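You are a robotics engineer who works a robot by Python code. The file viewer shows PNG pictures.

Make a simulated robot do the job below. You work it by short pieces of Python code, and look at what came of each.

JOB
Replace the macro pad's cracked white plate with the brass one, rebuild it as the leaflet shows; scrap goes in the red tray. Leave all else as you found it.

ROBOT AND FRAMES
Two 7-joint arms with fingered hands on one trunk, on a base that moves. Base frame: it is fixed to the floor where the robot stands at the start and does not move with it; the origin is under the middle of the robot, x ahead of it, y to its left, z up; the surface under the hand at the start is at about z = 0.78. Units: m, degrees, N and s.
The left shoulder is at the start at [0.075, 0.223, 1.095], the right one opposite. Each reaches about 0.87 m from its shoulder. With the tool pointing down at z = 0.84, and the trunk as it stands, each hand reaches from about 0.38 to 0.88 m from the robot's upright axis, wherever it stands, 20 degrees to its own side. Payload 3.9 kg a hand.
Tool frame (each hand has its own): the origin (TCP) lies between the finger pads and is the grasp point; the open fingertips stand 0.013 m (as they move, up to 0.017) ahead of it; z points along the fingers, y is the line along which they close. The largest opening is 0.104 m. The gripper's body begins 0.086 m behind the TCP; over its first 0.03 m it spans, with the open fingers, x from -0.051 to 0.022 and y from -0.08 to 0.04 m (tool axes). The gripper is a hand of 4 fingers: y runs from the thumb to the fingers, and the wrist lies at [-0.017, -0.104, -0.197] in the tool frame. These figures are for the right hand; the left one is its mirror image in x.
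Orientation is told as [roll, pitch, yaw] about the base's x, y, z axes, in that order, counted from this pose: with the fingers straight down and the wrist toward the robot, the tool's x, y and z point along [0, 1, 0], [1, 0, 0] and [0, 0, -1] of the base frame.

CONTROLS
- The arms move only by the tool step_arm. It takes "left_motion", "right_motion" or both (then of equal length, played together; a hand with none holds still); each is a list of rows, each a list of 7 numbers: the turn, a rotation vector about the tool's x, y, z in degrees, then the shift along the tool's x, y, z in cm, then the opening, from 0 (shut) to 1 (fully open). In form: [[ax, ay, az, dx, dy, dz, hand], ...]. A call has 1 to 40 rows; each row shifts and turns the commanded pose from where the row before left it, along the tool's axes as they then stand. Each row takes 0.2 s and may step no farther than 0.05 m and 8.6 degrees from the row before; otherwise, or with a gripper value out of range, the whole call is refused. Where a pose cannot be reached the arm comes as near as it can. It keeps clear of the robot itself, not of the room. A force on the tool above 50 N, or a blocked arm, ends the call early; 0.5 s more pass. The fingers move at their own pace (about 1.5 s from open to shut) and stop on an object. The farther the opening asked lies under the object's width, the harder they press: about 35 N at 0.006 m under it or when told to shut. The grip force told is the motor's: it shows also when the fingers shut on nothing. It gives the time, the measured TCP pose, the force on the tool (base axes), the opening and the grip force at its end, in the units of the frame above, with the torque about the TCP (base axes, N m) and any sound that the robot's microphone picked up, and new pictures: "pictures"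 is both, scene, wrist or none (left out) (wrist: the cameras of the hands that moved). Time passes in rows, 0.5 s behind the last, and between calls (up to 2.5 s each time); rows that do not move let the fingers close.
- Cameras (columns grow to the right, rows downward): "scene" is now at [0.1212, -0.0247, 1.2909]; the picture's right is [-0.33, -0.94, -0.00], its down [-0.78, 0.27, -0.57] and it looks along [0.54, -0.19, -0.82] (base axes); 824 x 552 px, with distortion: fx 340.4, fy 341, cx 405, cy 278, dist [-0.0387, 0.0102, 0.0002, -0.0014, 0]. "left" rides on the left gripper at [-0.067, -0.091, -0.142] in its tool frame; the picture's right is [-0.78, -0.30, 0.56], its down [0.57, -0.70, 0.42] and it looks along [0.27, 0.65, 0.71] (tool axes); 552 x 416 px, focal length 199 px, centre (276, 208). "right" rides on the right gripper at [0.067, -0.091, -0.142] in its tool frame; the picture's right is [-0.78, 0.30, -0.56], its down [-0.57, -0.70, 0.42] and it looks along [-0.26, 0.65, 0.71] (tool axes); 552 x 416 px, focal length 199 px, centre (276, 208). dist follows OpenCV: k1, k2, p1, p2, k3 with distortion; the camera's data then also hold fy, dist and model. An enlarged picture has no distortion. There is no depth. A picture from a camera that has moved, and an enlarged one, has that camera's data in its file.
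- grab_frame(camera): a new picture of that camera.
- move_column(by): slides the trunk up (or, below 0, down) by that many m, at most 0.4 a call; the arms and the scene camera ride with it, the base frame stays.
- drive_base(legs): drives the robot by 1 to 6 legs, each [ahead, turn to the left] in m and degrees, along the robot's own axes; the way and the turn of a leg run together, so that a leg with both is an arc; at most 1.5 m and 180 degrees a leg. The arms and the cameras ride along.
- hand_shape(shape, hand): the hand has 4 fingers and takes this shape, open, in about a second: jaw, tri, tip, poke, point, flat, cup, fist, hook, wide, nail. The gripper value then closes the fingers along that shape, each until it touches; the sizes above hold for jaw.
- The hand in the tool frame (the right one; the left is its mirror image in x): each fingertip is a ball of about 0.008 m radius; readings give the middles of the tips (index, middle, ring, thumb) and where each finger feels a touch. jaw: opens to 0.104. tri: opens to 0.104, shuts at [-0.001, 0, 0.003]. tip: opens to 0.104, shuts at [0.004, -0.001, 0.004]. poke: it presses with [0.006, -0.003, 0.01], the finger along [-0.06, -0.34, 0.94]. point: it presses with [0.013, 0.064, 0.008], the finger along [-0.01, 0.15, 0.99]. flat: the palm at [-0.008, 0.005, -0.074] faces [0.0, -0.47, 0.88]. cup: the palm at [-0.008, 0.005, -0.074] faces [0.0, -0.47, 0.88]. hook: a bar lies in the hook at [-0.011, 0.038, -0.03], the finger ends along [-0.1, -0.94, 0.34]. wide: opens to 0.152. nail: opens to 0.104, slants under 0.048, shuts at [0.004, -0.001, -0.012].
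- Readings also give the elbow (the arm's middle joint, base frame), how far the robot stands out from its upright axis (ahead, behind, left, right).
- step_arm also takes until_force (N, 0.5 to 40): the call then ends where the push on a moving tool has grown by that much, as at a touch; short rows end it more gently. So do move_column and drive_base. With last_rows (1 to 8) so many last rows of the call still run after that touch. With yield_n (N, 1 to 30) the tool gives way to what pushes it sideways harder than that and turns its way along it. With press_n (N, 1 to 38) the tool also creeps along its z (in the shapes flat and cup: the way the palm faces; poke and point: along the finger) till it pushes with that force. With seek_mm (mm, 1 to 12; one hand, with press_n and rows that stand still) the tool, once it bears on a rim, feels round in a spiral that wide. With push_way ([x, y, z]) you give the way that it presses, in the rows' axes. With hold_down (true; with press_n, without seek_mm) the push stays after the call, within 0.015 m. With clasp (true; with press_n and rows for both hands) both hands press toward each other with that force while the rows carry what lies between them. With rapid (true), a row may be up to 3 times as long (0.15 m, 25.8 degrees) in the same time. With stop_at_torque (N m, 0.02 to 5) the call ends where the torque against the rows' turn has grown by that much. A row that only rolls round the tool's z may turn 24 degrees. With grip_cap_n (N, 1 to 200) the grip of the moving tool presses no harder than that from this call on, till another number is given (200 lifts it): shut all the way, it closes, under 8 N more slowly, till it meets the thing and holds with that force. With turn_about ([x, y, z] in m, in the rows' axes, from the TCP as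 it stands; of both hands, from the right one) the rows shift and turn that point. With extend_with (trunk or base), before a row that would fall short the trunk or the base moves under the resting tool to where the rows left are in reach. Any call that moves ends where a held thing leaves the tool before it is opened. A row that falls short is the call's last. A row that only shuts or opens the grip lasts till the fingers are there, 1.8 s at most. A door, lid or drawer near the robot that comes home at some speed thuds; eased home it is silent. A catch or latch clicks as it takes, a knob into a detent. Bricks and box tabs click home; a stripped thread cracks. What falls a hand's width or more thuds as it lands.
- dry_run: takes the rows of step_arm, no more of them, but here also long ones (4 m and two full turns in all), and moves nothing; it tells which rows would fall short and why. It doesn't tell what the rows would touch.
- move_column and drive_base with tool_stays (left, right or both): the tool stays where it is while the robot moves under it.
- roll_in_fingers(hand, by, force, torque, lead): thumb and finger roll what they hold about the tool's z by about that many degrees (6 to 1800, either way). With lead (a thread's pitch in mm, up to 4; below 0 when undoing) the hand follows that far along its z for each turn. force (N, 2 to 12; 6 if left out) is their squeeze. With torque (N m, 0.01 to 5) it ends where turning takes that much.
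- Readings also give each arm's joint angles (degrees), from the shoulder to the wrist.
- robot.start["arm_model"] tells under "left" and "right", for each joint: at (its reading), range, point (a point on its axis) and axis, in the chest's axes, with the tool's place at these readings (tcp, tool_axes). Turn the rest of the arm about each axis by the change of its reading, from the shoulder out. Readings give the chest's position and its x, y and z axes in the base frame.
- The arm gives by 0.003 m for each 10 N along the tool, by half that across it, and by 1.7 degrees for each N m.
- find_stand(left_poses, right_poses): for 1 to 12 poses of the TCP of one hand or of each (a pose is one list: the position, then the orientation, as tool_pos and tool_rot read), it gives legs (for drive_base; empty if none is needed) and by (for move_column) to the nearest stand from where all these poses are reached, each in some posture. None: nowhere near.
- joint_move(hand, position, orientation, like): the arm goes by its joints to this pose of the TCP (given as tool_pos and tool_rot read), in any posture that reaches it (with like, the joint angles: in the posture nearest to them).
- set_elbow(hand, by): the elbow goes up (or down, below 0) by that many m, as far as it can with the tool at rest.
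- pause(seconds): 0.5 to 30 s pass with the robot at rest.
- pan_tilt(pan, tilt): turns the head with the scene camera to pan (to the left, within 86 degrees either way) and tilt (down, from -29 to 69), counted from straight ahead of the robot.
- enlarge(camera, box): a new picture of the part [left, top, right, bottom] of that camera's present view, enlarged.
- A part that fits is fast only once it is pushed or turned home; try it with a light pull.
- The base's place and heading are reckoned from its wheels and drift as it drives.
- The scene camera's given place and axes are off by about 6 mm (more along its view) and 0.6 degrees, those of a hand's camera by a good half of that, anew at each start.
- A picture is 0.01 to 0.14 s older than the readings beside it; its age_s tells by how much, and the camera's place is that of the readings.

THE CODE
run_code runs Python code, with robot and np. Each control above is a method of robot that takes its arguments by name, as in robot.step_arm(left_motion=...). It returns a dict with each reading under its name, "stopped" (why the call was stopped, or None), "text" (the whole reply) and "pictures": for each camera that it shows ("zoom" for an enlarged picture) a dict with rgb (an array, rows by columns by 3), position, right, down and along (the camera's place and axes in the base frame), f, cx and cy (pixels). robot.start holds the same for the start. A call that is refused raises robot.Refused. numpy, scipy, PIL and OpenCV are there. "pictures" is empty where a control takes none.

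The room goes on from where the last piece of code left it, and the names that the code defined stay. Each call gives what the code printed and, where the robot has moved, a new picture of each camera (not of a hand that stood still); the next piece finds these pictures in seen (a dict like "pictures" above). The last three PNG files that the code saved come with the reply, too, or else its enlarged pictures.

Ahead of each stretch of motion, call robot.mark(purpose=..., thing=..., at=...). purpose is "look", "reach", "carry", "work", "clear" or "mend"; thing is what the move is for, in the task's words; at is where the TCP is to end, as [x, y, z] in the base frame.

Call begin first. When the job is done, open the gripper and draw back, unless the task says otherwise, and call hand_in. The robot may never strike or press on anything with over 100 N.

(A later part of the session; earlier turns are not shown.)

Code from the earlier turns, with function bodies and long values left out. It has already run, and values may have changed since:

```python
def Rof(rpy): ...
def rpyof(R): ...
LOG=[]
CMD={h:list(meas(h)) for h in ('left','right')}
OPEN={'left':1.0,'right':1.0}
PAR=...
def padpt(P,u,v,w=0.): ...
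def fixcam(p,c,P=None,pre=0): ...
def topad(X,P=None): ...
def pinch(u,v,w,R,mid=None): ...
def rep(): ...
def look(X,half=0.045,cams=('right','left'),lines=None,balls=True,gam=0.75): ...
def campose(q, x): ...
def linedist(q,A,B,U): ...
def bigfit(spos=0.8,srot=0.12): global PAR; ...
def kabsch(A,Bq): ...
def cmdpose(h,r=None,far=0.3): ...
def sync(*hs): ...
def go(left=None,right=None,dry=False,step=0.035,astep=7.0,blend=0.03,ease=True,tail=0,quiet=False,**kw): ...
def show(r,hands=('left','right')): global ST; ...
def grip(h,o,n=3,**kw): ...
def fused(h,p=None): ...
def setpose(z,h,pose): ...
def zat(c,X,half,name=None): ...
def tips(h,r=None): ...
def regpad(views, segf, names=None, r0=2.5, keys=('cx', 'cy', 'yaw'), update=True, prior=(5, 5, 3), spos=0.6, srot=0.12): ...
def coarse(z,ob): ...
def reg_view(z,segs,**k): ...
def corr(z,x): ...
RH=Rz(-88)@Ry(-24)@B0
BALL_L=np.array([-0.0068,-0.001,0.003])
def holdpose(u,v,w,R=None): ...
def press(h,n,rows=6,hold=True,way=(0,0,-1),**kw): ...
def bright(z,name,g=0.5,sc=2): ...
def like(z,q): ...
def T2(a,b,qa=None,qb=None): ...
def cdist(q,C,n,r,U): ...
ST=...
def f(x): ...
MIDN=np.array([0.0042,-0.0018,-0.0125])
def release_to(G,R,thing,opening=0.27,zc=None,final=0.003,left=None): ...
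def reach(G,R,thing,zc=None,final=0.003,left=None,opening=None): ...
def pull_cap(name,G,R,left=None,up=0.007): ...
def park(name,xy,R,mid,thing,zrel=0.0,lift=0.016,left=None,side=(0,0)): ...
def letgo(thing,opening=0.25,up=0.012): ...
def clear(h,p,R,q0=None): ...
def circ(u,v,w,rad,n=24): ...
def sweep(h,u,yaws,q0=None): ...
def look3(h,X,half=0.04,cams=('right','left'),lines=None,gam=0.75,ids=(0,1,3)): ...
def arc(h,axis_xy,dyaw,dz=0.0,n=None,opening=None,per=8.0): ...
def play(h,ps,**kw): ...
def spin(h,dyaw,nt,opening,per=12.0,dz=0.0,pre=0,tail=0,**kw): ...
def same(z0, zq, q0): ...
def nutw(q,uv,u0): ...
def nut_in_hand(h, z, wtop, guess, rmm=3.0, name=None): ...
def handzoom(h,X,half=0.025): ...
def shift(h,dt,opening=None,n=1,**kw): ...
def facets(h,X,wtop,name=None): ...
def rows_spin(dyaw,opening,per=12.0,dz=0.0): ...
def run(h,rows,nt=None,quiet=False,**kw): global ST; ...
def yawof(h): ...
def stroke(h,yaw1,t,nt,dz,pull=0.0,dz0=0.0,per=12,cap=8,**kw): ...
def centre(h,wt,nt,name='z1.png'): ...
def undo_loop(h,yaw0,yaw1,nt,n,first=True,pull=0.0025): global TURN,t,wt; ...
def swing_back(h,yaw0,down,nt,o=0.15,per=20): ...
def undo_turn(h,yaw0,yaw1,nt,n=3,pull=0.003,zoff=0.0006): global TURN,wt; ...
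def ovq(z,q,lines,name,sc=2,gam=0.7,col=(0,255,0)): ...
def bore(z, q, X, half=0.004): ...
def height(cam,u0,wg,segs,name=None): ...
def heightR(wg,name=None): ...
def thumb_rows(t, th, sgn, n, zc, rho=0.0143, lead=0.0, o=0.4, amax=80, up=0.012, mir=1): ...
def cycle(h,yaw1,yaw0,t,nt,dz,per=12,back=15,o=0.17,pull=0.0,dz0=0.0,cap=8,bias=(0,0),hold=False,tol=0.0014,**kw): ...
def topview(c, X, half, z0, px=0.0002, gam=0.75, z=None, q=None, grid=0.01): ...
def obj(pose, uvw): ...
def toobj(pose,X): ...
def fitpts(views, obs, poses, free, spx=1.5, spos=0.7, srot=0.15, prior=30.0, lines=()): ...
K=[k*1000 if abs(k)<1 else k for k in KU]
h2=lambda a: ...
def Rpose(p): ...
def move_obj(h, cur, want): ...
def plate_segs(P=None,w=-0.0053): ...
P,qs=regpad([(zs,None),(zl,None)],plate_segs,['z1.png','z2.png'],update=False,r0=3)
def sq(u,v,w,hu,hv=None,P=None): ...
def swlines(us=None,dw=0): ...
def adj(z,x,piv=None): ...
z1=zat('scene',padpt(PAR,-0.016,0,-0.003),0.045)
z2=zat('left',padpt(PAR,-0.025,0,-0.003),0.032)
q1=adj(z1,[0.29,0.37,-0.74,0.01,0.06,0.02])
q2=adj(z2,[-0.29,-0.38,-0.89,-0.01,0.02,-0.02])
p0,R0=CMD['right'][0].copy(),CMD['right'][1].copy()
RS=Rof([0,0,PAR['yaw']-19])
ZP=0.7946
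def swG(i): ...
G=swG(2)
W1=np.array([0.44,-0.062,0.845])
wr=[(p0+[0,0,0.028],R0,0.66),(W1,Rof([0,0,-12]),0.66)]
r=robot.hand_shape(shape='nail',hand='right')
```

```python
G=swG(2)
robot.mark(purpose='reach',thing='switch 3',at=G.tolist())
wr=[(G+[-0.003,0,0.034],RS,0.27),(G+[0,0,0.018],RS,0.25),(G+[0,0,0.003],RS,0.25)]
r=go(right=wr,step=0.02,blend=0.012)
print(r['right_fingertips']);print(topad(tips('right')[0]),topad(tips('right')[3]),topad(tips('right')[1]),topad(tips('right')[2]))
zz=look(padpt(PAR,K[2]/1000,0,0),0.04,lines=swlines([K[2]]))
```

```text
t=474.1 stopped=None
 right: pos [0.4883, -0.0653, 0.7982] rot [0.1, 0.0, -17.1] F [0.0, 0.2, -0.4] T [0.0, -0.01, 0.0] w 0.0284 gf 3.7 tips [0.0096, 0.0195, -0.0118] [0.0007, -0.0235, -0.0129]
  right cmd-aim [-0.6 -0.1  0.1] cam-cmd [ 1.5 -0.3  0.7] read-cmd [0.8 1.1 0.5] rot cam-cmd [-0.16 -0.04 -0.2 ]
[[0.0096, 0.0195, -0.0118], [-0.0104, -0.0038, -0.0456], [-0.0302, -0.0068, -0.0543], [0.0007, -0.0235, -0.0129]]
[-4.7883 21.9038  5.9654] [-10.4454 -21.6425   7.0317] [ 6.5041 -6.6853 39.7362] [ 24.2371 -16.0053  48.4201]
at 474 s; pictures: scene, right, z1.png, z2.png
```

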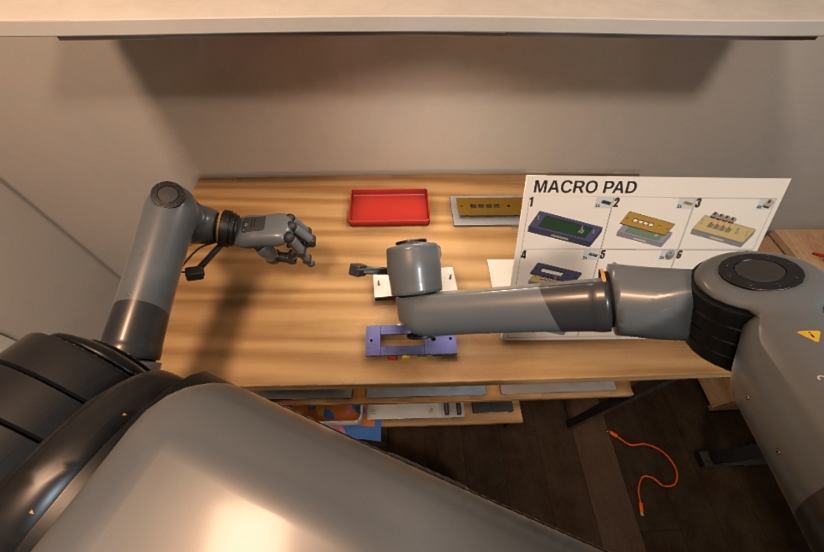

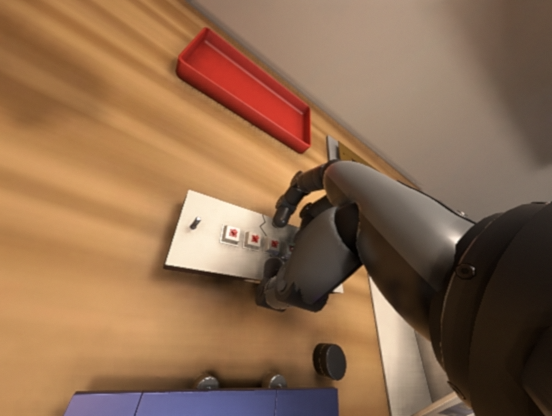

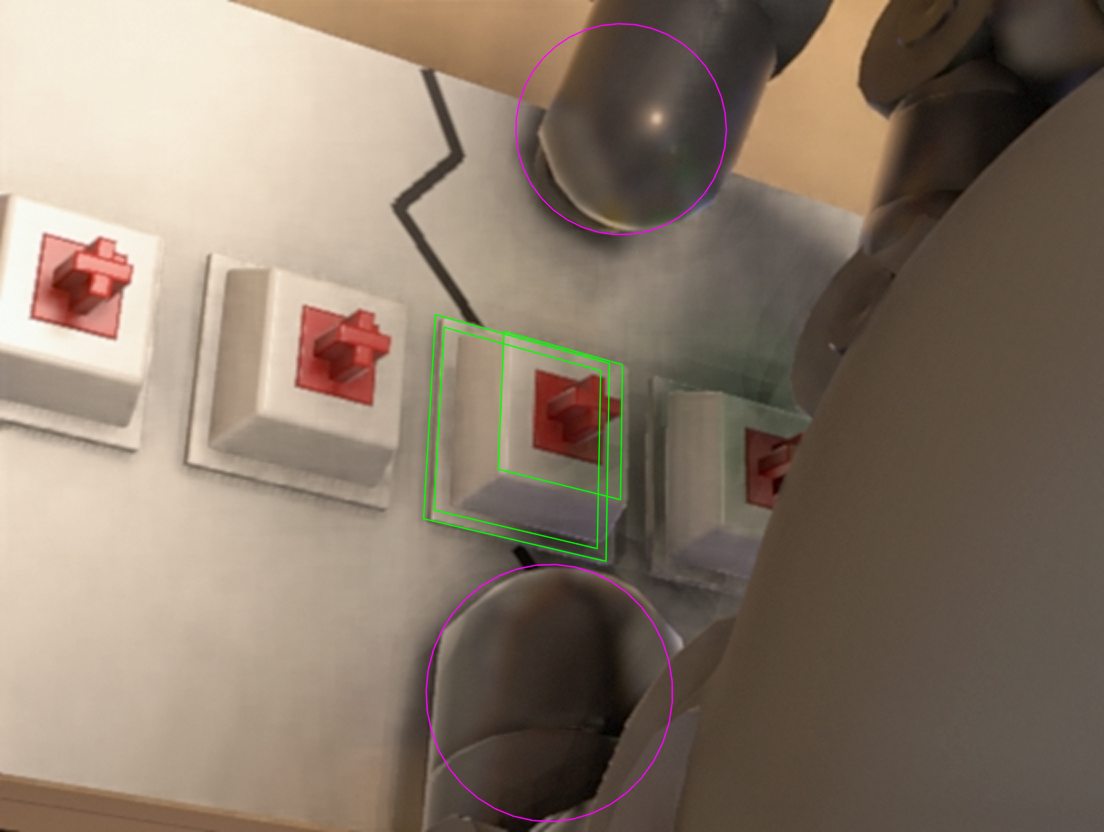

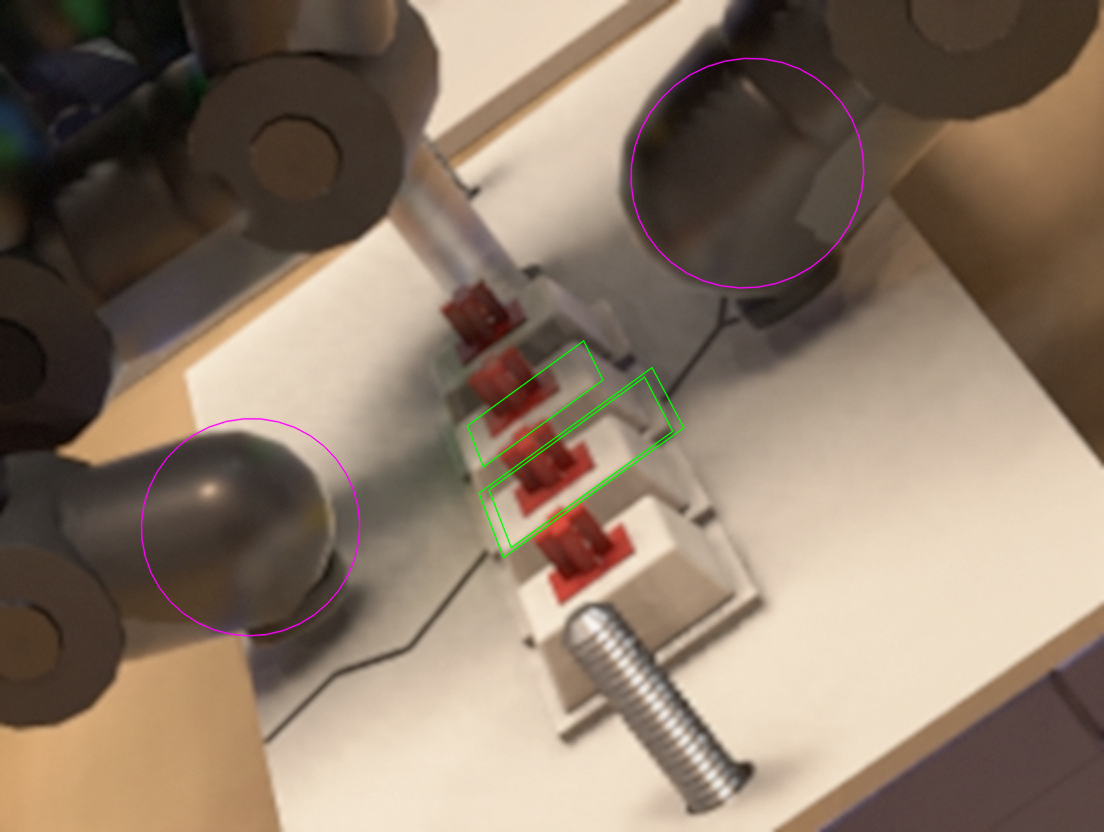

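```python
G=swG(2)+[-0.0004,-0.0006,0]
robot.mark(purpose='work',thing='switch 3',at=G.tolist())
r=go(right=[(G+[0,0,0.0003],RS)],step=0.003)
r=press('right',3,2,hold=False)
r=grip('right',0.0,5,grip_cap_n=5,press_n=3);sync('right')
print(r['right_fingertips']);print(topad(tips('right')[0]),topad(tips('right')[3]),CMD['right'][0])
zz=look(padpt(PAR,K[2]/1000,0,0),0.035,lines=[])
```

```text
t=475.0 stopped=None
 right: pos [0.4883, -0.0678, 0.7962] rot [0.1, -0.1, -17.2] F [0.1, -0.4, 2.6] T [0.02, -0.04, 0.0] w 0.026 gf 0.0 tips [0.0091, 0.02, -0.0125] [0.0009, -0.022, -0.0136]
 extra {'right_touch': [[0.0113, 0.0159, -0.0035], None, None, None]}
  right cmd-aim [ 0.3  0.2 -0.7] cam-cmd [-0.1 -0.1  0.7] read-cmd [ 0.3 -1.1  2. ] rot cam-cmd [ 0.04 -0.11 -0.15]
t=475.6 stopped=None
 right: pos [0.4882, -0.0678, 0.7959] rot [0.1, -0.1, -17.2] F [1.0, -0.8, 2.9] T [0.02, -0.01, 0.05] w 0.0264 gf 0.1 tips [0.0091, 0.02, -0.0125] [0.0009, -0.022, -0.0136]
 extra {'left_mean force': [0.23, 0.17, -0.29], 'right_mean force': [0.59, -0.16, 2.4], 'right_touch': [[0.0116, 0.0169, -0.004], None, None, [0.0066, -0.0176, -0.0034]]}
t=477.1 stopped=None
 right: pos [0.4883, -0.0673, 0.7939] rot [0.2, 0.0, -17.1] F [1.1, 0.8, 2.4] T [0.02, 0.04, 0.01] w 0.0117 gf 5.5 tips [0.0086, 0.0109, -0.0115] [0.0002, -0.0162, -0.0143]
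 extra {'left_mean force': [-0.16, -0.02, 0.06], 'right_mean force': [0.37, -0.03, 2.92], 'right_touch': [[0.0032, 0.008, -0.005], None, None, [0.0058, -0.0108, -0.005]]}
[[0.0086, 0.0109, -0.0115], [-0.0109, -0.0042, -0.0482], [-0.0294, -0.0071, -0.0554], [0.0002, -0.0162, -0.0143]]
[-5.607  13.5019  1.6663] [ -6.5217 -14.8579   4.4407] [ 0.4881 -0.0674  0.7935]
at 477 s; pictures: scene, right, z1.png, z2.png
```

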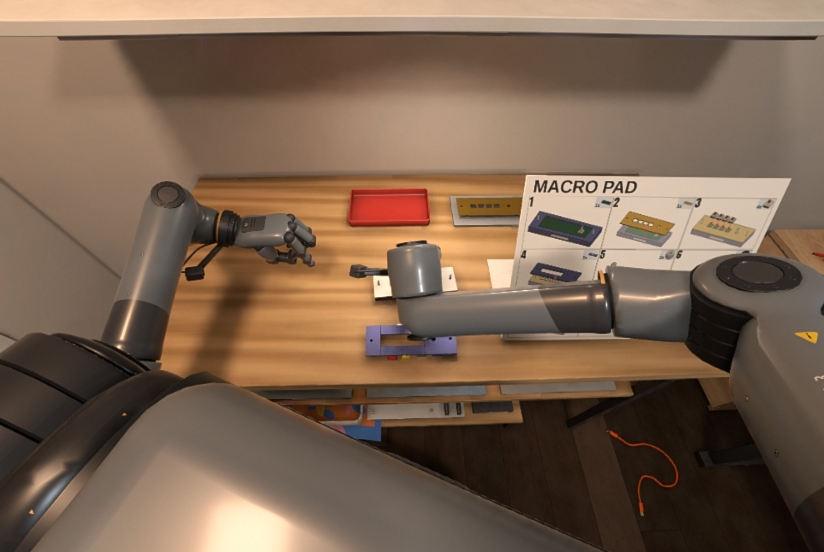

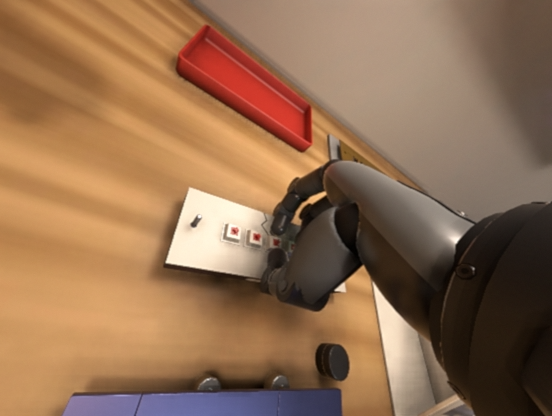

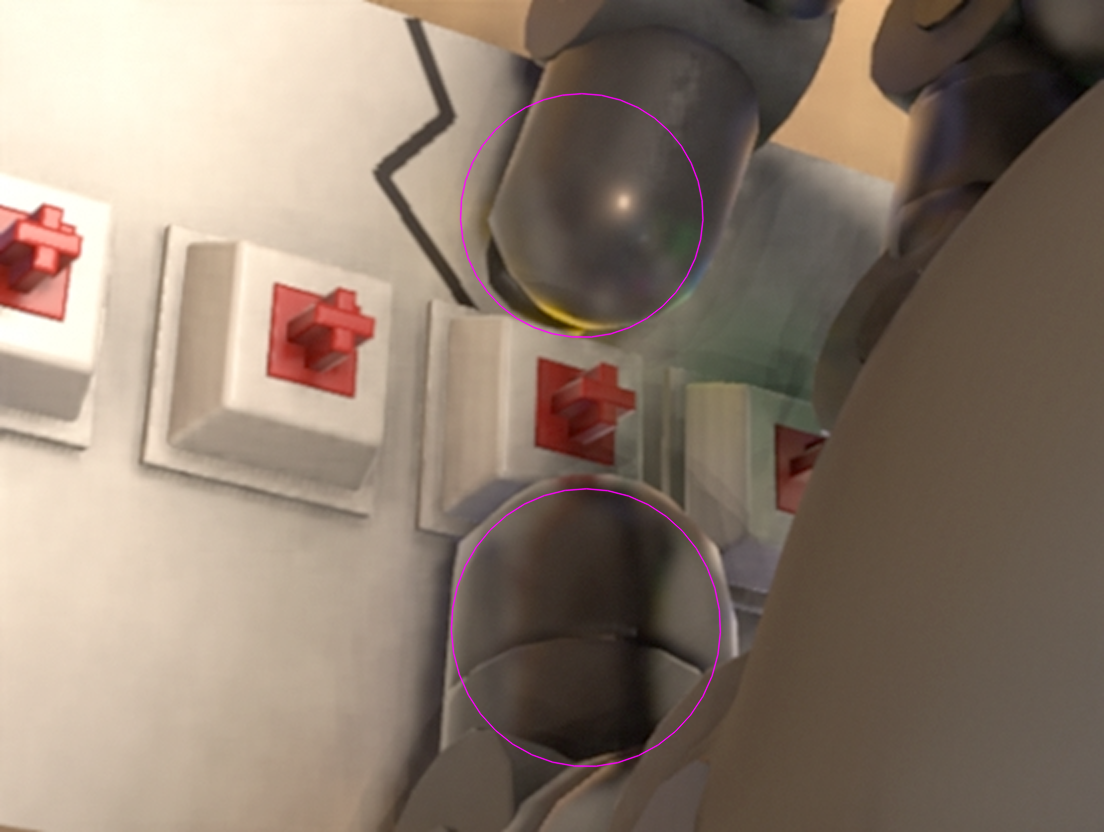

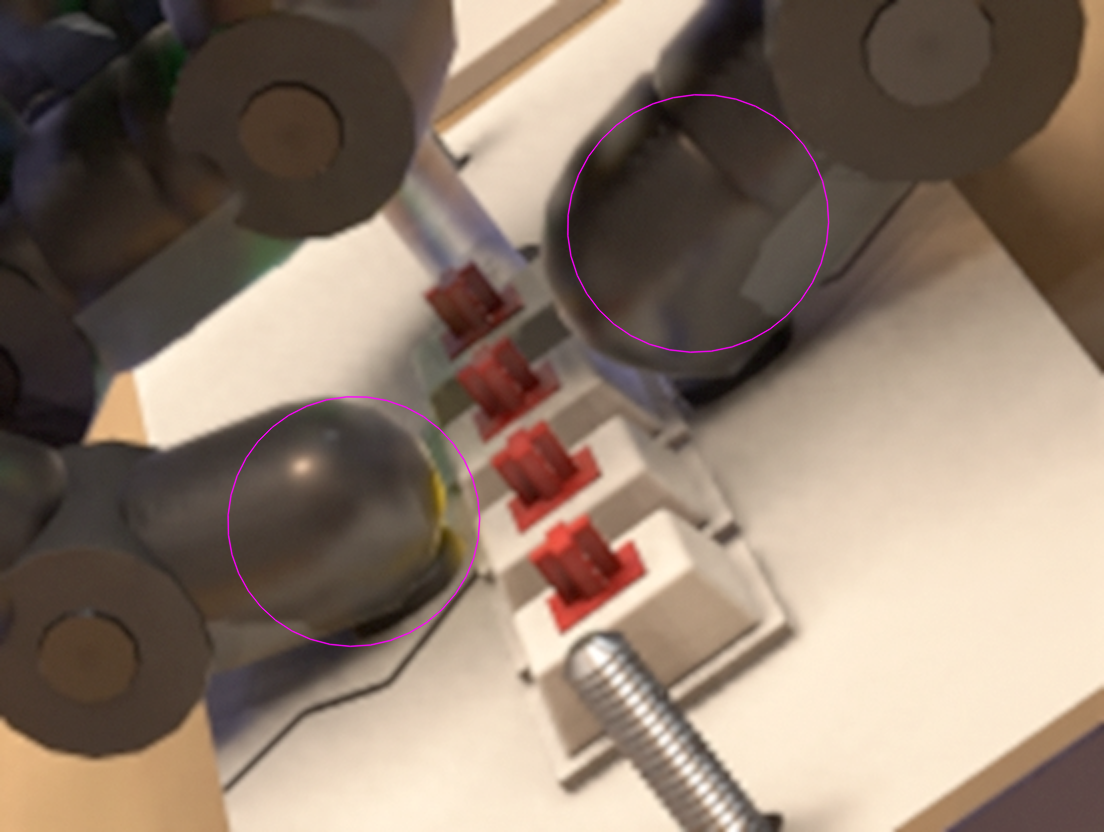

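```python
p0=CMD['right'][0].copy()
robot.mark(purpose='work',thing='switch 3',at=(p0+[0,0,0.008]).tolist())
r=go(right=[(p0+[0,0,0.008],None)],step=0.0025,tail=2,grip_cap_n=7)
print(r['text'][-400:])
print(r['right_fingertips']);print(topad(tips('right')[0]),topad(tips('right')[3]),CMD['right'][0])
zz=look(padpt(PAR,K[2]/1000,0,0.003),0.04,lines=[],balls=False)
```

```text
t=478.8 stopped=None
 right: pos [0.4887, -0.0673, 0.8006] rot [0.1, 0.0, -17.1] F [0.0, -0.5, -1.8] T [-0.03, -0.02, 0.04] w 0.0062 gf 6.8 tips [0.0082, 0.0079, -0.0122] [-0.0002, -0.0142, -0.0135]
 extra {'left_mean force': [0.45, 0.18, -0.35], 'right_mean force': [0.35, 0.34, -1.83], 'right_touch': [[0.0036, 0.0041, -0.0051], None, None, [0.0064, -0.0093, -0.0039]]}
  right cmd-aim [ 0.1  0.1 -0.1] cam-cmd [ 1.2  0.2 -0.5] read-cmd [ 0.6 -0.  -0.7] rot cam-cmd [-0.06 -0.07 -0.16]
2]
right_elbow: [0.2279, -0.3449, 1.1108]
right joints allow a turn about the tool's z of: [80.0, -140.0]
trunk travel left (down, up): [-0.628, 0.312]
robot x, y, heading: [-0.0164, 0.0025, -26.3]
stands out: [0.531, 0.235, 0.591, 0.292]
chest position: [-0.0113, 0.0028, 1.1748]
chest axes: [[0.8968, -0.4425, -0.0002], [0.4425, 0.8968, -0.0003], [0.0003, 0.0001, 1.0]]
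head pan, tilt: [21.9, 56.0]
[[0.0082, 0.0079, -0.0122], [-0.011, -0.0017, -0.0578], [-0.03, -0.0054, -0.0652], [-0.0002, -0.0142, -0.0135]]
[-6.0001 10.9467  9.2502] [ -5.2858 -12.6861  10.5297] [ 0.4881 -0.0673  0.8013]
at 479 s; pictures: scene, right, z1.png, z2.png
```

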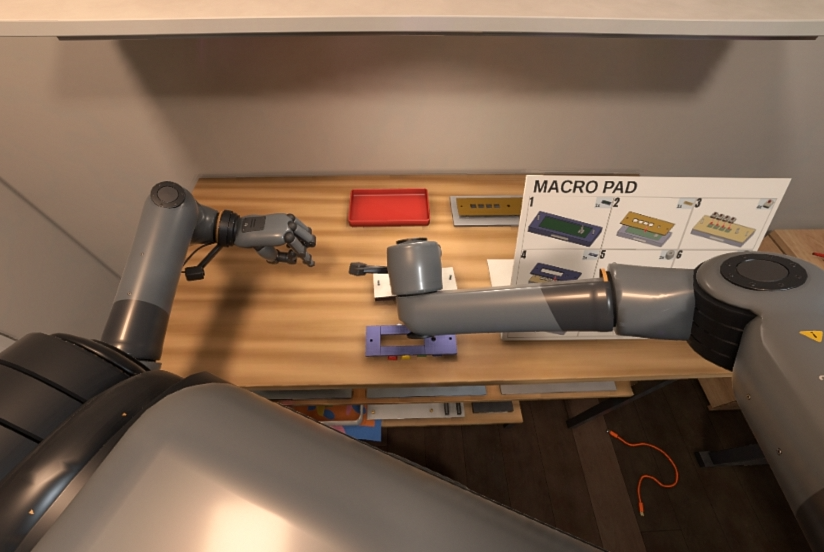

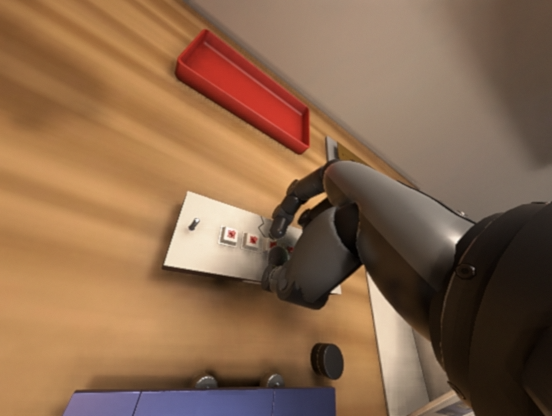

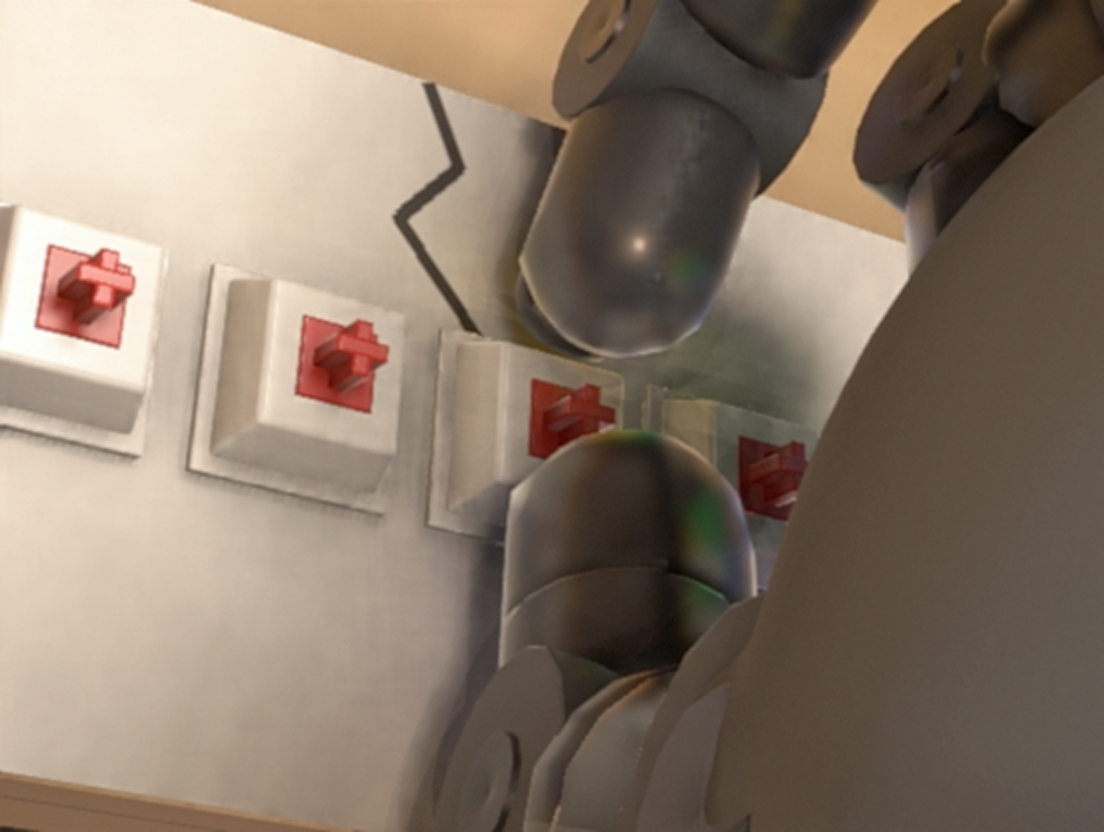

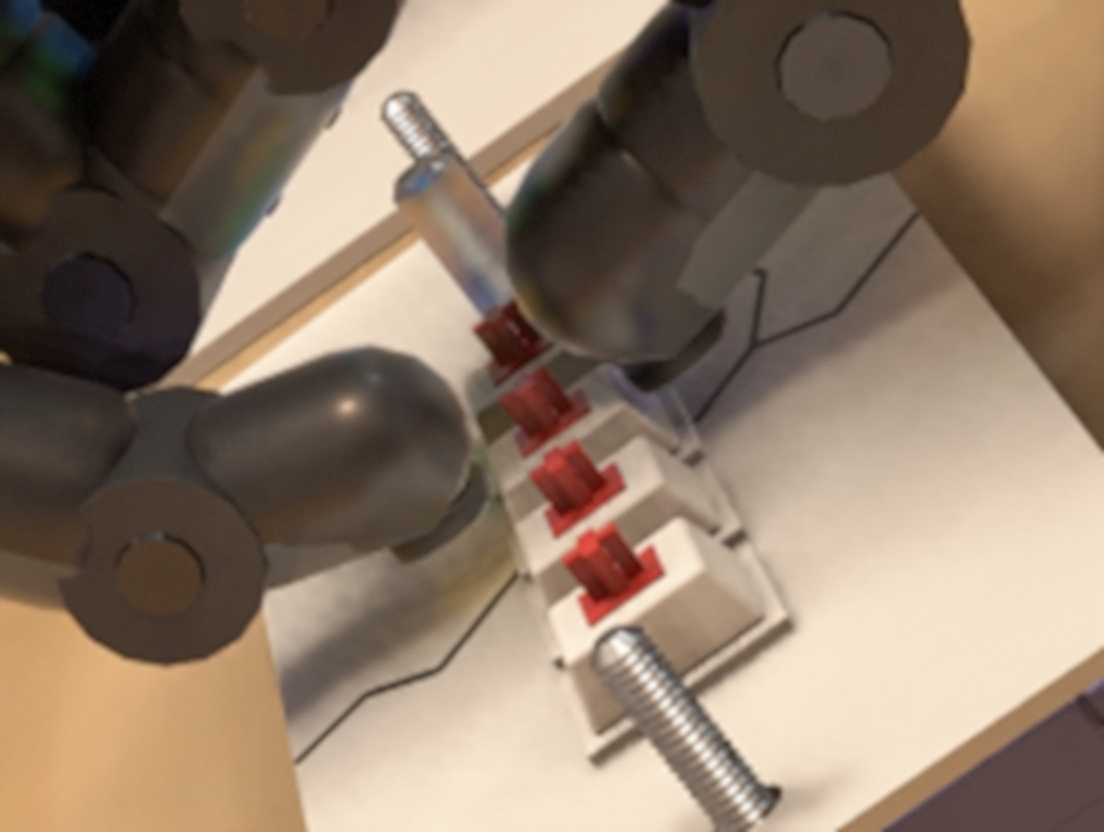

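```python
MIDS=np.array([0.0046,-0.00185,-0.0125])
def swR(): return Rof([0,0,PAR['yaw']-10])
ZP=0.7952
def swG(i):
    G=pinch(K[i]/1000,0,0,swR(),MIDS);G[2]=ZP;return G
RS=swR();G=swG(2)
p0=CMD['right'][0].copy()
robot.mark(purpose='mend',thing='switch 3',at=G.tolist())
r=go(right=[(p0+[0,0,0.0003],None,0.2),(G+[0,0,0.004],RS,0.2),(G,RS,0.2)],step=0.004,blend=0.002)
print(r['right_fingertips']);print(topad(tips('right')[0]),topad(tips('right')[3]))
robot.mark(purpose='work',thing='switch 3',at=G.tolist())
r=grip('right',0.0,6,grip_cap_n=13,press_n=4);sync('right')
print(r['right_fingertips']);print(topad(tips('right')[0]),topad(tips('right')[3]),CMD['right'][0])
zz=look(padpt(PAR,K[2]/1000,0,0),0.035,lines=[],balls=False)
```

```text
t=480.9 stopped=None
 right: pos [0.4898, -0.0666, 0.796] rot [-0.2, 0.0, -8.2] F [0.6, -0.7, 0.1] T [0.01, -0.03, 0.01] w 0.0206 gf 0.0 tips [0.0084, 0.0182, -0.0119] [-0.0007, -0.0186, -0.0135]
 extra {'right_touch': [None, None, None, [0.0054, -0.0133, -0.0042]]}
  right cmd-aim [-0.6  0.4 -0.1] cam-cmd [ 1.2 -0.9  1.1] read-cmd [ 1.6 -0.4  0.9] rot cam-cmd [-0.16 -0.11 -0.17]
[[0.0084, 0.0182, -0.0119], [-0.0109, -0.0033, -0.0456], [-0.0303, -0.0066, -0.0544], [-0.0007, -0.0186, -0.0135]]
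[-6.67   20.7241  3.6785] [ -4.1918 -17.1026   5.294 ]
t=483.0 stopped=None
 right: pos [0.4902, -0.0665, 0.7958] rot [0.1, -0.2, -8.3] F [0.3, -1.0, 4.4] T [0.02, -0.02, -0.03] w 0.0083 gf 12.4 tips [0.0083, 0.0095, -0.012] [0.0008, -0.0164, -0.0128]
 extra {'left_mean force': [0.1, 0.02, -0.05], 'right_mean force': [1.73, 0.45, 4.6], 'right_touch': [[0.0039, 0.0058, -0.0052], None, None, [0.0017, -0.0115, -0.0055]]}
[[0.0083, 0.0095, -0.012], [-0.0107, -0.0027, -0.0562], [-0.0299, -0.0058, -0.0627], [0.0008, -0.0164, -0.0128]]
[-7.8864 13.0825  4.045 ] [ -5.1265 -13.7428   4.7436] [ 0.4889 -0.0665  0.7933]
at 483 s; pictures: scene, right, z1.png, z2.png
```

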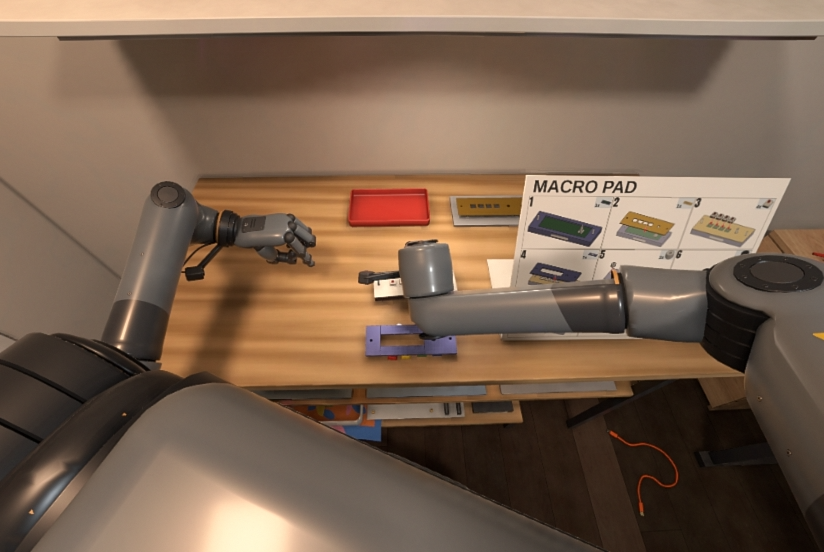

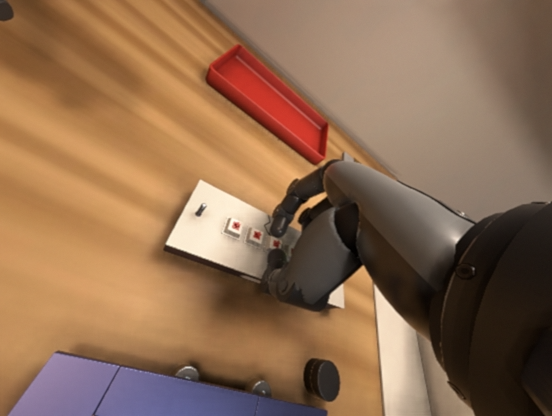

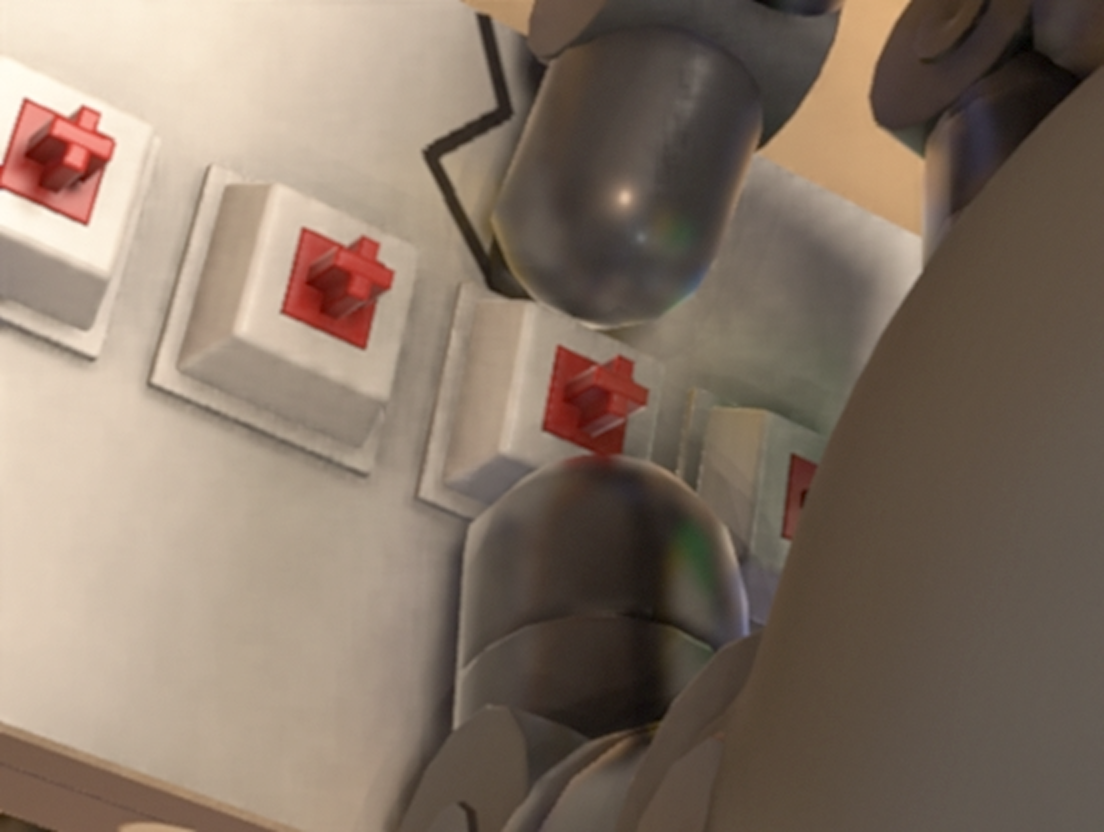

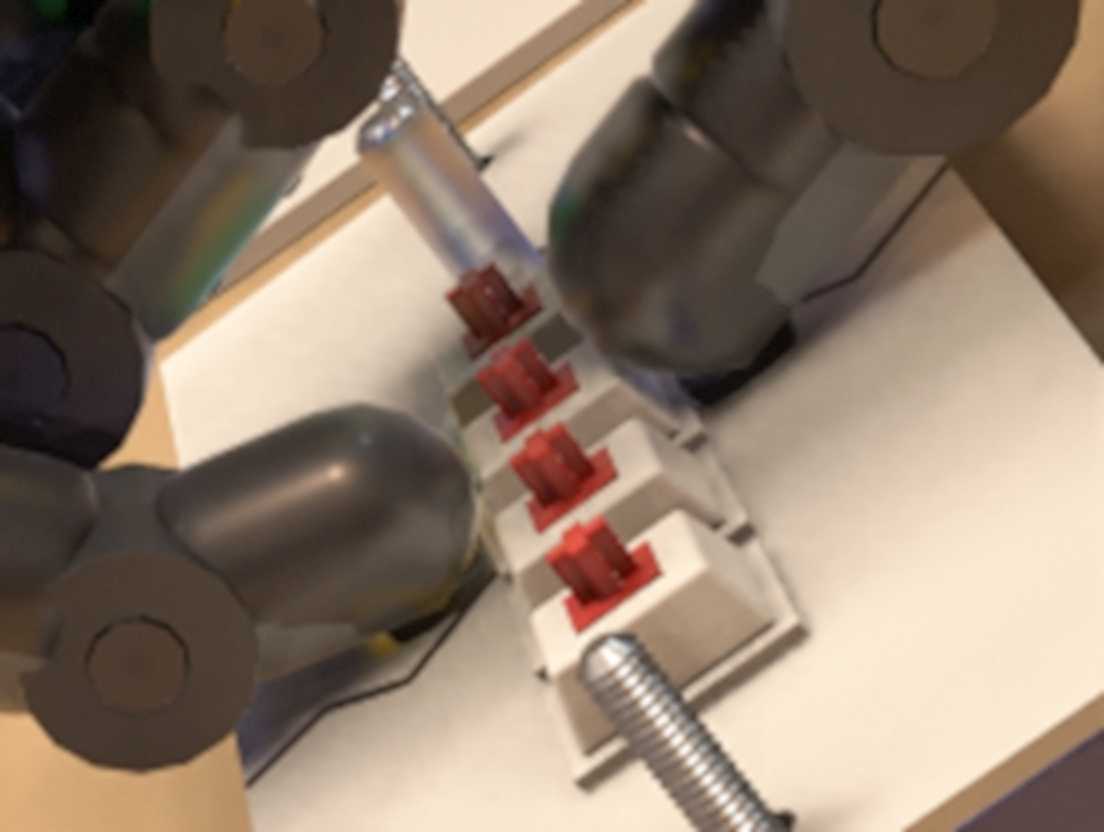

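```python
p0=CMD['right'][0].copy()
robot.mark(purpose='work',thing='switch 3',at=(p0+[0,0,0.008]).tolist())
r=go(right=[(p0+[0,0,0.008],None)],step=0.003,tail=0,grip_cap_n=14)
print(r['right_fingertips']);print(topad(tips('right')[0]),topad(tips('right')[3]),CMD['right'][0])
zz=look(padpt(PAR,K[2]/1000,0,0.003),0.04,lines=[],balls=False)
zl=zat('left',padpt(PAR,-0.03,0,-0.005),0.075,None);ovq(zl,fixcam(zl,'left'),[np.array([a,b]) for a,b,k in plate_segs()],'z3.png')
```

```text
t=484.3 stopped=None
 right: pos [0.4882, -0.0665, 0.798] rot [-0.1, 0.0, -8.2] F [0.0, 1.0, -5.3] T [0.03, 0.01, 0.0] w 0.0079 gf 13.7 tips [0.0078, 0.01, -0.0112] [0.0002, -0.0161, -0.0131]
 extra {'right_touch': [[0.0038, 0.0048, -0.0043], None, None, [0.0037, -0.0116, -0.0057]]}
  right cmd-aim [-0.2  0.1 -0.2] cam-cmd [ 0.4 -0.3 -1.4] read-cmd [-0.5 -0.1 -3.1] rot cam-cmd [-0.01  0.03 -0.16]
[[0.0078, 0.01, -0.0112], [-0.0108, -0.0022, -0.0581], [-0.0299, -0.0042, -0.0648], [0.0002, -0.0161, -0.0131]]
[-7.4468 11.9266  5.7919] [ -4.5782 -15.1046   7.7055] [ 0.4887 -0.0664  0.8011]
at 484 s; pictures: scene, right, z1.png, z2.png, z3.png
```

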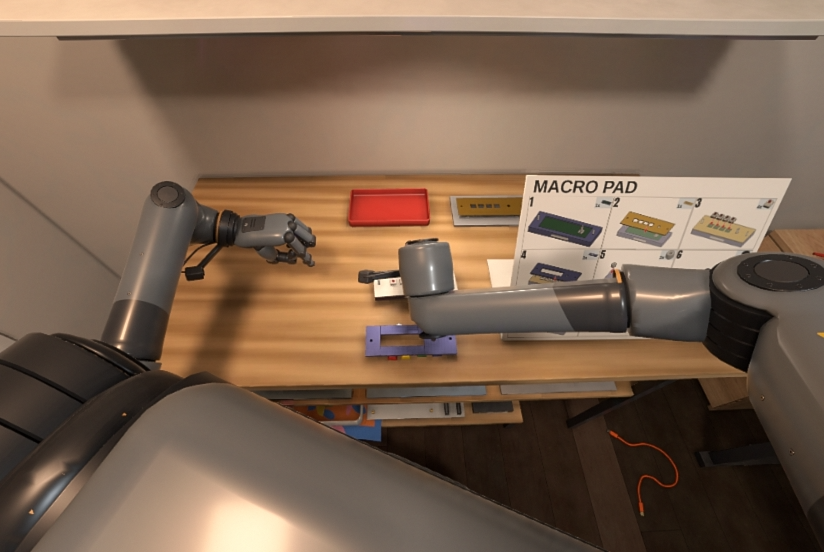

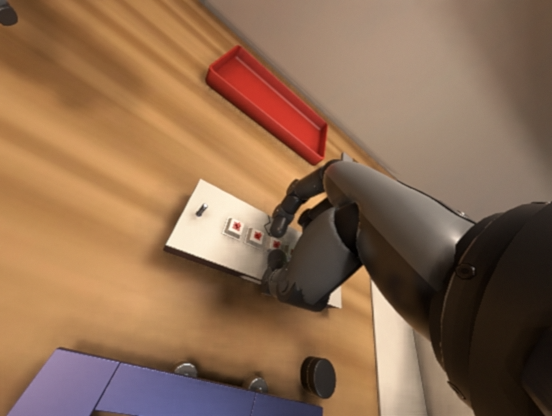

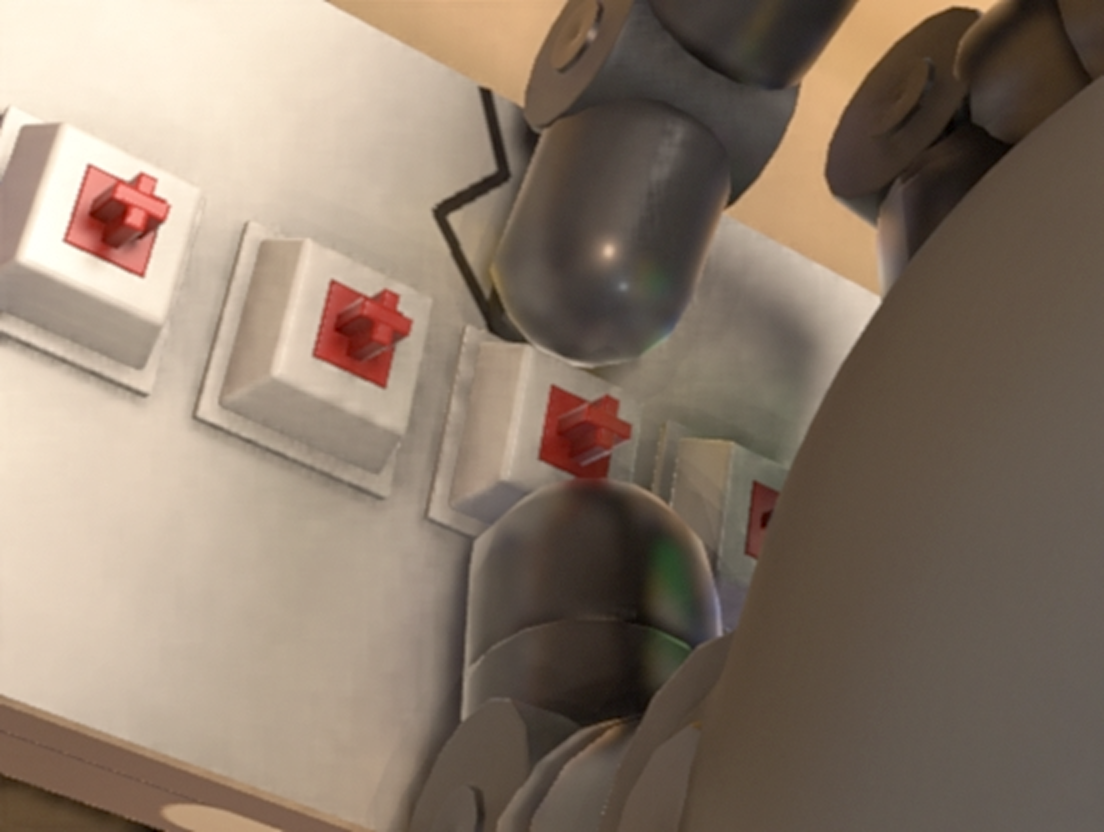

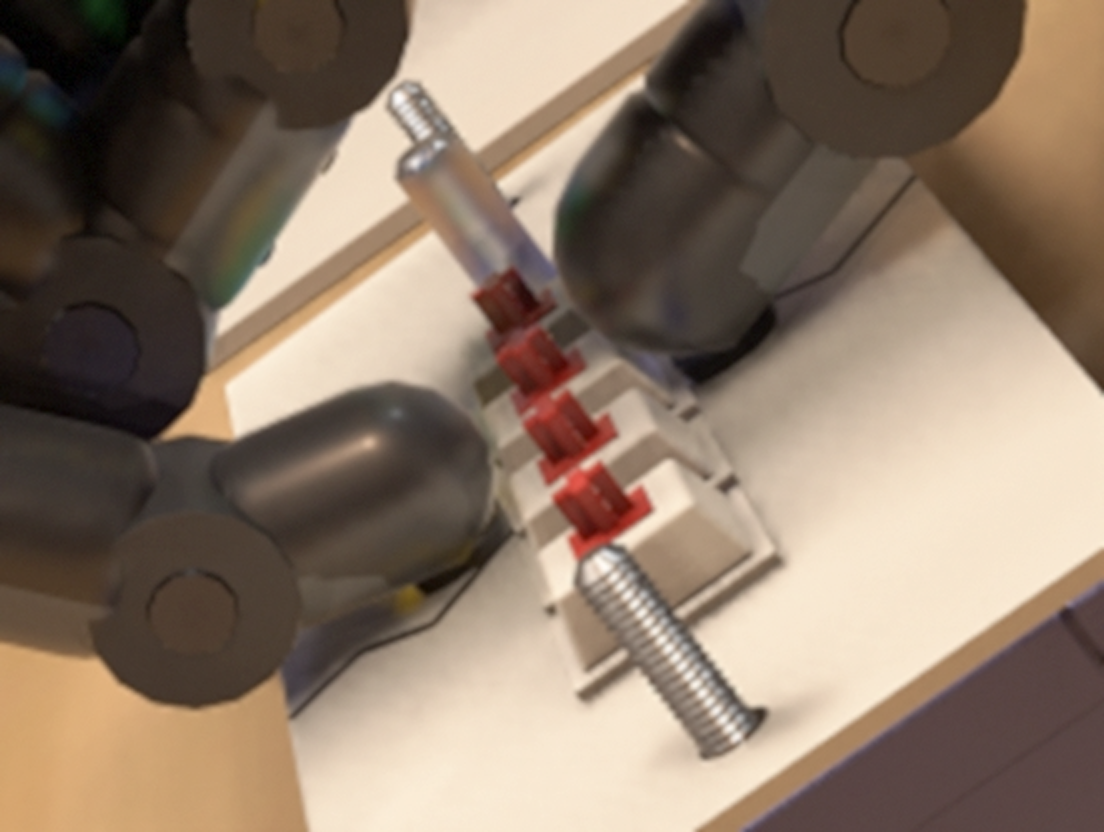

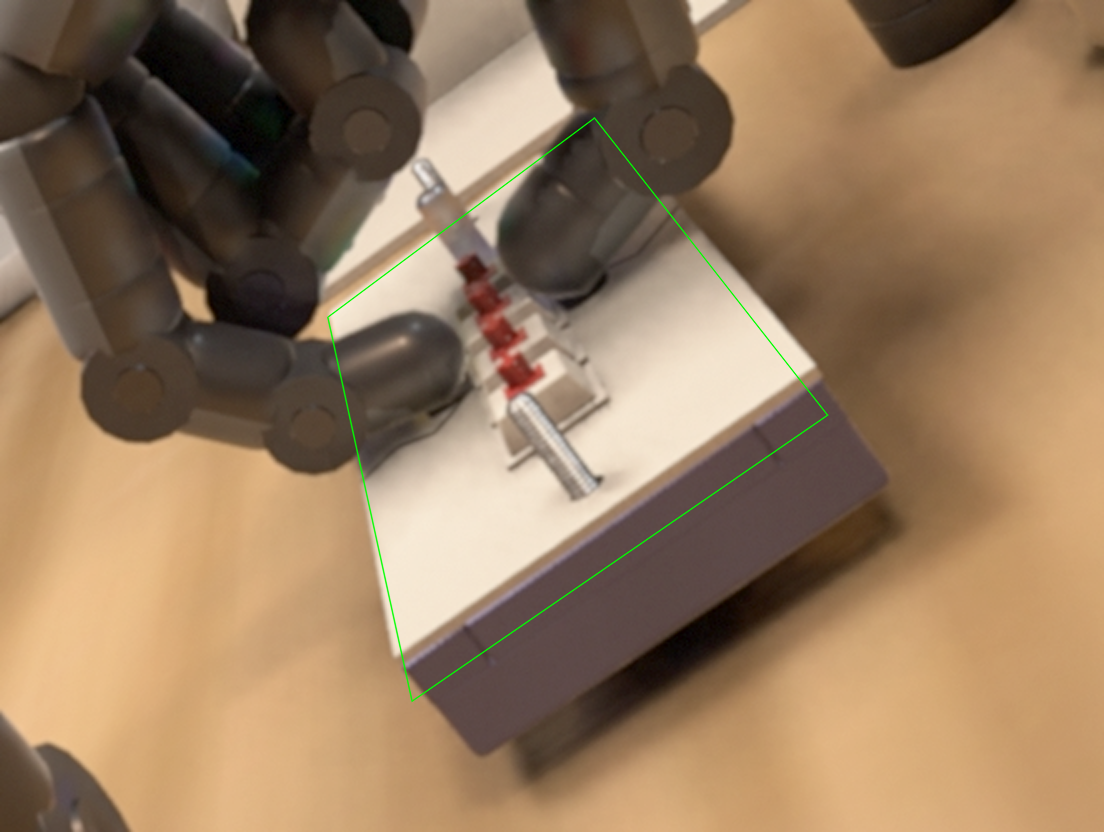

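```python
print(ST['left_fingertips'],BALL_L,rpyof(RH))
Hp=holdpose(-0.0445,0.015,-0.0047)
print(Hp)
for t in np.array(ST['left_fingertips']): print(topad(Hp+RH@t).round(1))
for t in ([-0.067,-0.091,-0.142],[-0.012,0.042,-0.03],[0,0.04,-0.086]): print(topad(Hp+RH@np.array(t)).round(1))
pr,Rr=CMD['right']
for t in ([0.067,-0.091,-0.142],[0.022,0.04,-0.086],[0.022,-0.08,-0.086],[0.022,0.04,-0.116],[0.025,0.03,-0.03],[0.025,-0.04,-0.05]): print('R',topad(pr+Rr@np.array(t)).round(1))
for l in LOG:
    if l[0]=='left': print(l[1],l[2].round(4),l[4])
```

```text
[[-0.0067, -0.0013, 0.0027], [0.0112, -0.0031, -0.046], [0.0297, -0.0075, -0.0535], [-0.0062, -0.0034, -0.0395]] [-0.0068 -0.001   0.003 ] [  0. -24. -88.]
[ 0.5081 -0.0226  0.8088]
[-44.9  15.1   2. ]
[-66.4  33.   45.7]
[-73.4  51.5  50.8]
[-64.   15.6  39.6]
[-185.7  -45.3   97.7]
[-18.6   9.8  49.4]
[-43.2  21.8  99.8]
R [-83.5 -77.  139.2]
R [-16.4  44.2  83.2]
R [-37.2 -74.   83.2]
R [-16.4  44.2 113.2]
R [-21.1  34.8  27.2]
R [-33.2 -34.1  47.2]
11.2 [0.497 0.012 0.865] [0.4969 0.0141 0.8645]
13.3 [ 0.5063 -0.0248  0.836 ] [ 0.5058 -0.0261  0.8371]
14.6 [ 0.5062 -0.022   0.8307] [ 0.5067 -0.0216  0.8303]
23.7 [0.5079 0.0012 0.8471] [0.508  0.0009 0.8472]
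42.6 [ 0.5224 -0.062   0.8186] [ 0.5224 -0.065   0.8192]
76.6 [ 0.5228 -0.0501  0.8344] [ 0.5241 -0.0492  0.8334]
90.6 [ 0.5216 -0.058   0.8162] [ 0.5214 -0.0583  0.8159]
92.0 [ 0.5218 -0.0579  0.8094] [ 0.5211 -0.0582  0.8132]
107.7 [ 0.5223 -0.0566  0.809 ] [ 0.5229 -0.0572  0.8132]
113.9 [ 0.5233 -0.0168  0.8172] [ 0.5236 -0.0168  0.8162]
119.8 [ 0.5231 -0.0166  0.8102] [ 0.5235 -0.0157  0.813 ]
139.0 [0.5233 0.0376 0.8354] [0.523  0.0389 0.835 ]
181.3 [0.5229 0.1375 0.8434] [0.5244 0.1366 0.8421]
at 484 s; pictures: none, as the robot has not moved
```

```python
Hp=holdpose(-0.0465,0.015,-0.0047)
pr=CMD['right'][0].copy()
robot.mark(purpose='reach',thing='white plate (hold the pad down)',at=Hp.tolist())
wl=[(Hp+[0.002,0.04,0.022],RH),(Hp+[0,0.002,0.006],RH)]
wr=[(np.array([pr[0],pr[1],0.7955]),None)]
go(left=wl,right=wr,dry=True,step=0.03,blend=0.02)
r=go(left=wl,right=wr,step=0.03,blend=0.02)
print(r['left_fingertips'],topad(tips('left')[0]))
zl=zat('left',padpt(PAR,-0.03,0,0.015),0.075,None);ovq(zl,fixcam(zl,'left'),[np.array([a,b]) for a,b,k in plate_segs()],'z2.png')
zr=zat('right',padpt(PAR,-0.035,0.01,0.015),0.07,None);ovq(zr,fixcam(zr,'right'),[np.array([a,b]) for a,b,k in plate_segs()],'z1.png')
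```

```text
7 every row is in reach
t=486.2 stopped=None
 left: pos [0.5087, -0.0191, 0.8141] rot [0.0, -24.0, -88.1] F [0.0, -0.5, -0.1] T [-0.03, -0.02, -0.05] w 0.0002 gf 0.0 tips [-0.0067, -0.0013, 0.0027] [-0.0062, -0.0034, -0.0395]
 right: pos [0.4898, -0.0667, 0.7954] rot [-0.1, -0.1, -8.2] F [-0.2, 0.8, 0.2] T [-0.04, 0.01, 0.01] w 0.0078 gf 13.1 tips [0.0076, 0.0091, -0.0117] [0.0002, -0.0161, -0.0131]
 extra {'right_touch': [[0.0022, 0.0039, -0.0047], None, None, [0.0017, -0.0107, -0.0049]]}
  left cmd-aim [ 0.4 -0.5 -0.1] cam-cmd [ 0.9  0.7 -2.6] read-cmd [ 0.3  0.  -0.6] rot cam-cmd [ 0.15 -0.01 -0.16]
  right cmd-aim [ 0.4 -0.   0.2] cam-cmd [1.2 0.7 0.6] read-cmd [ 0.7 -0.3 -0.3] rot cam-cmd [-0.04 -0.12 -0.22]
[[-0.0067, -0.0013, 0.0027], [0.0112, -0.0031, -0.046], [0.0297, -0.0075, -0.0535], [-0.0062, -0.0034, -0.0395]] [-48.4923  15.8735   7.0982]
at 486 s; pictures: scene, right, left, z2.png, z1.png
```

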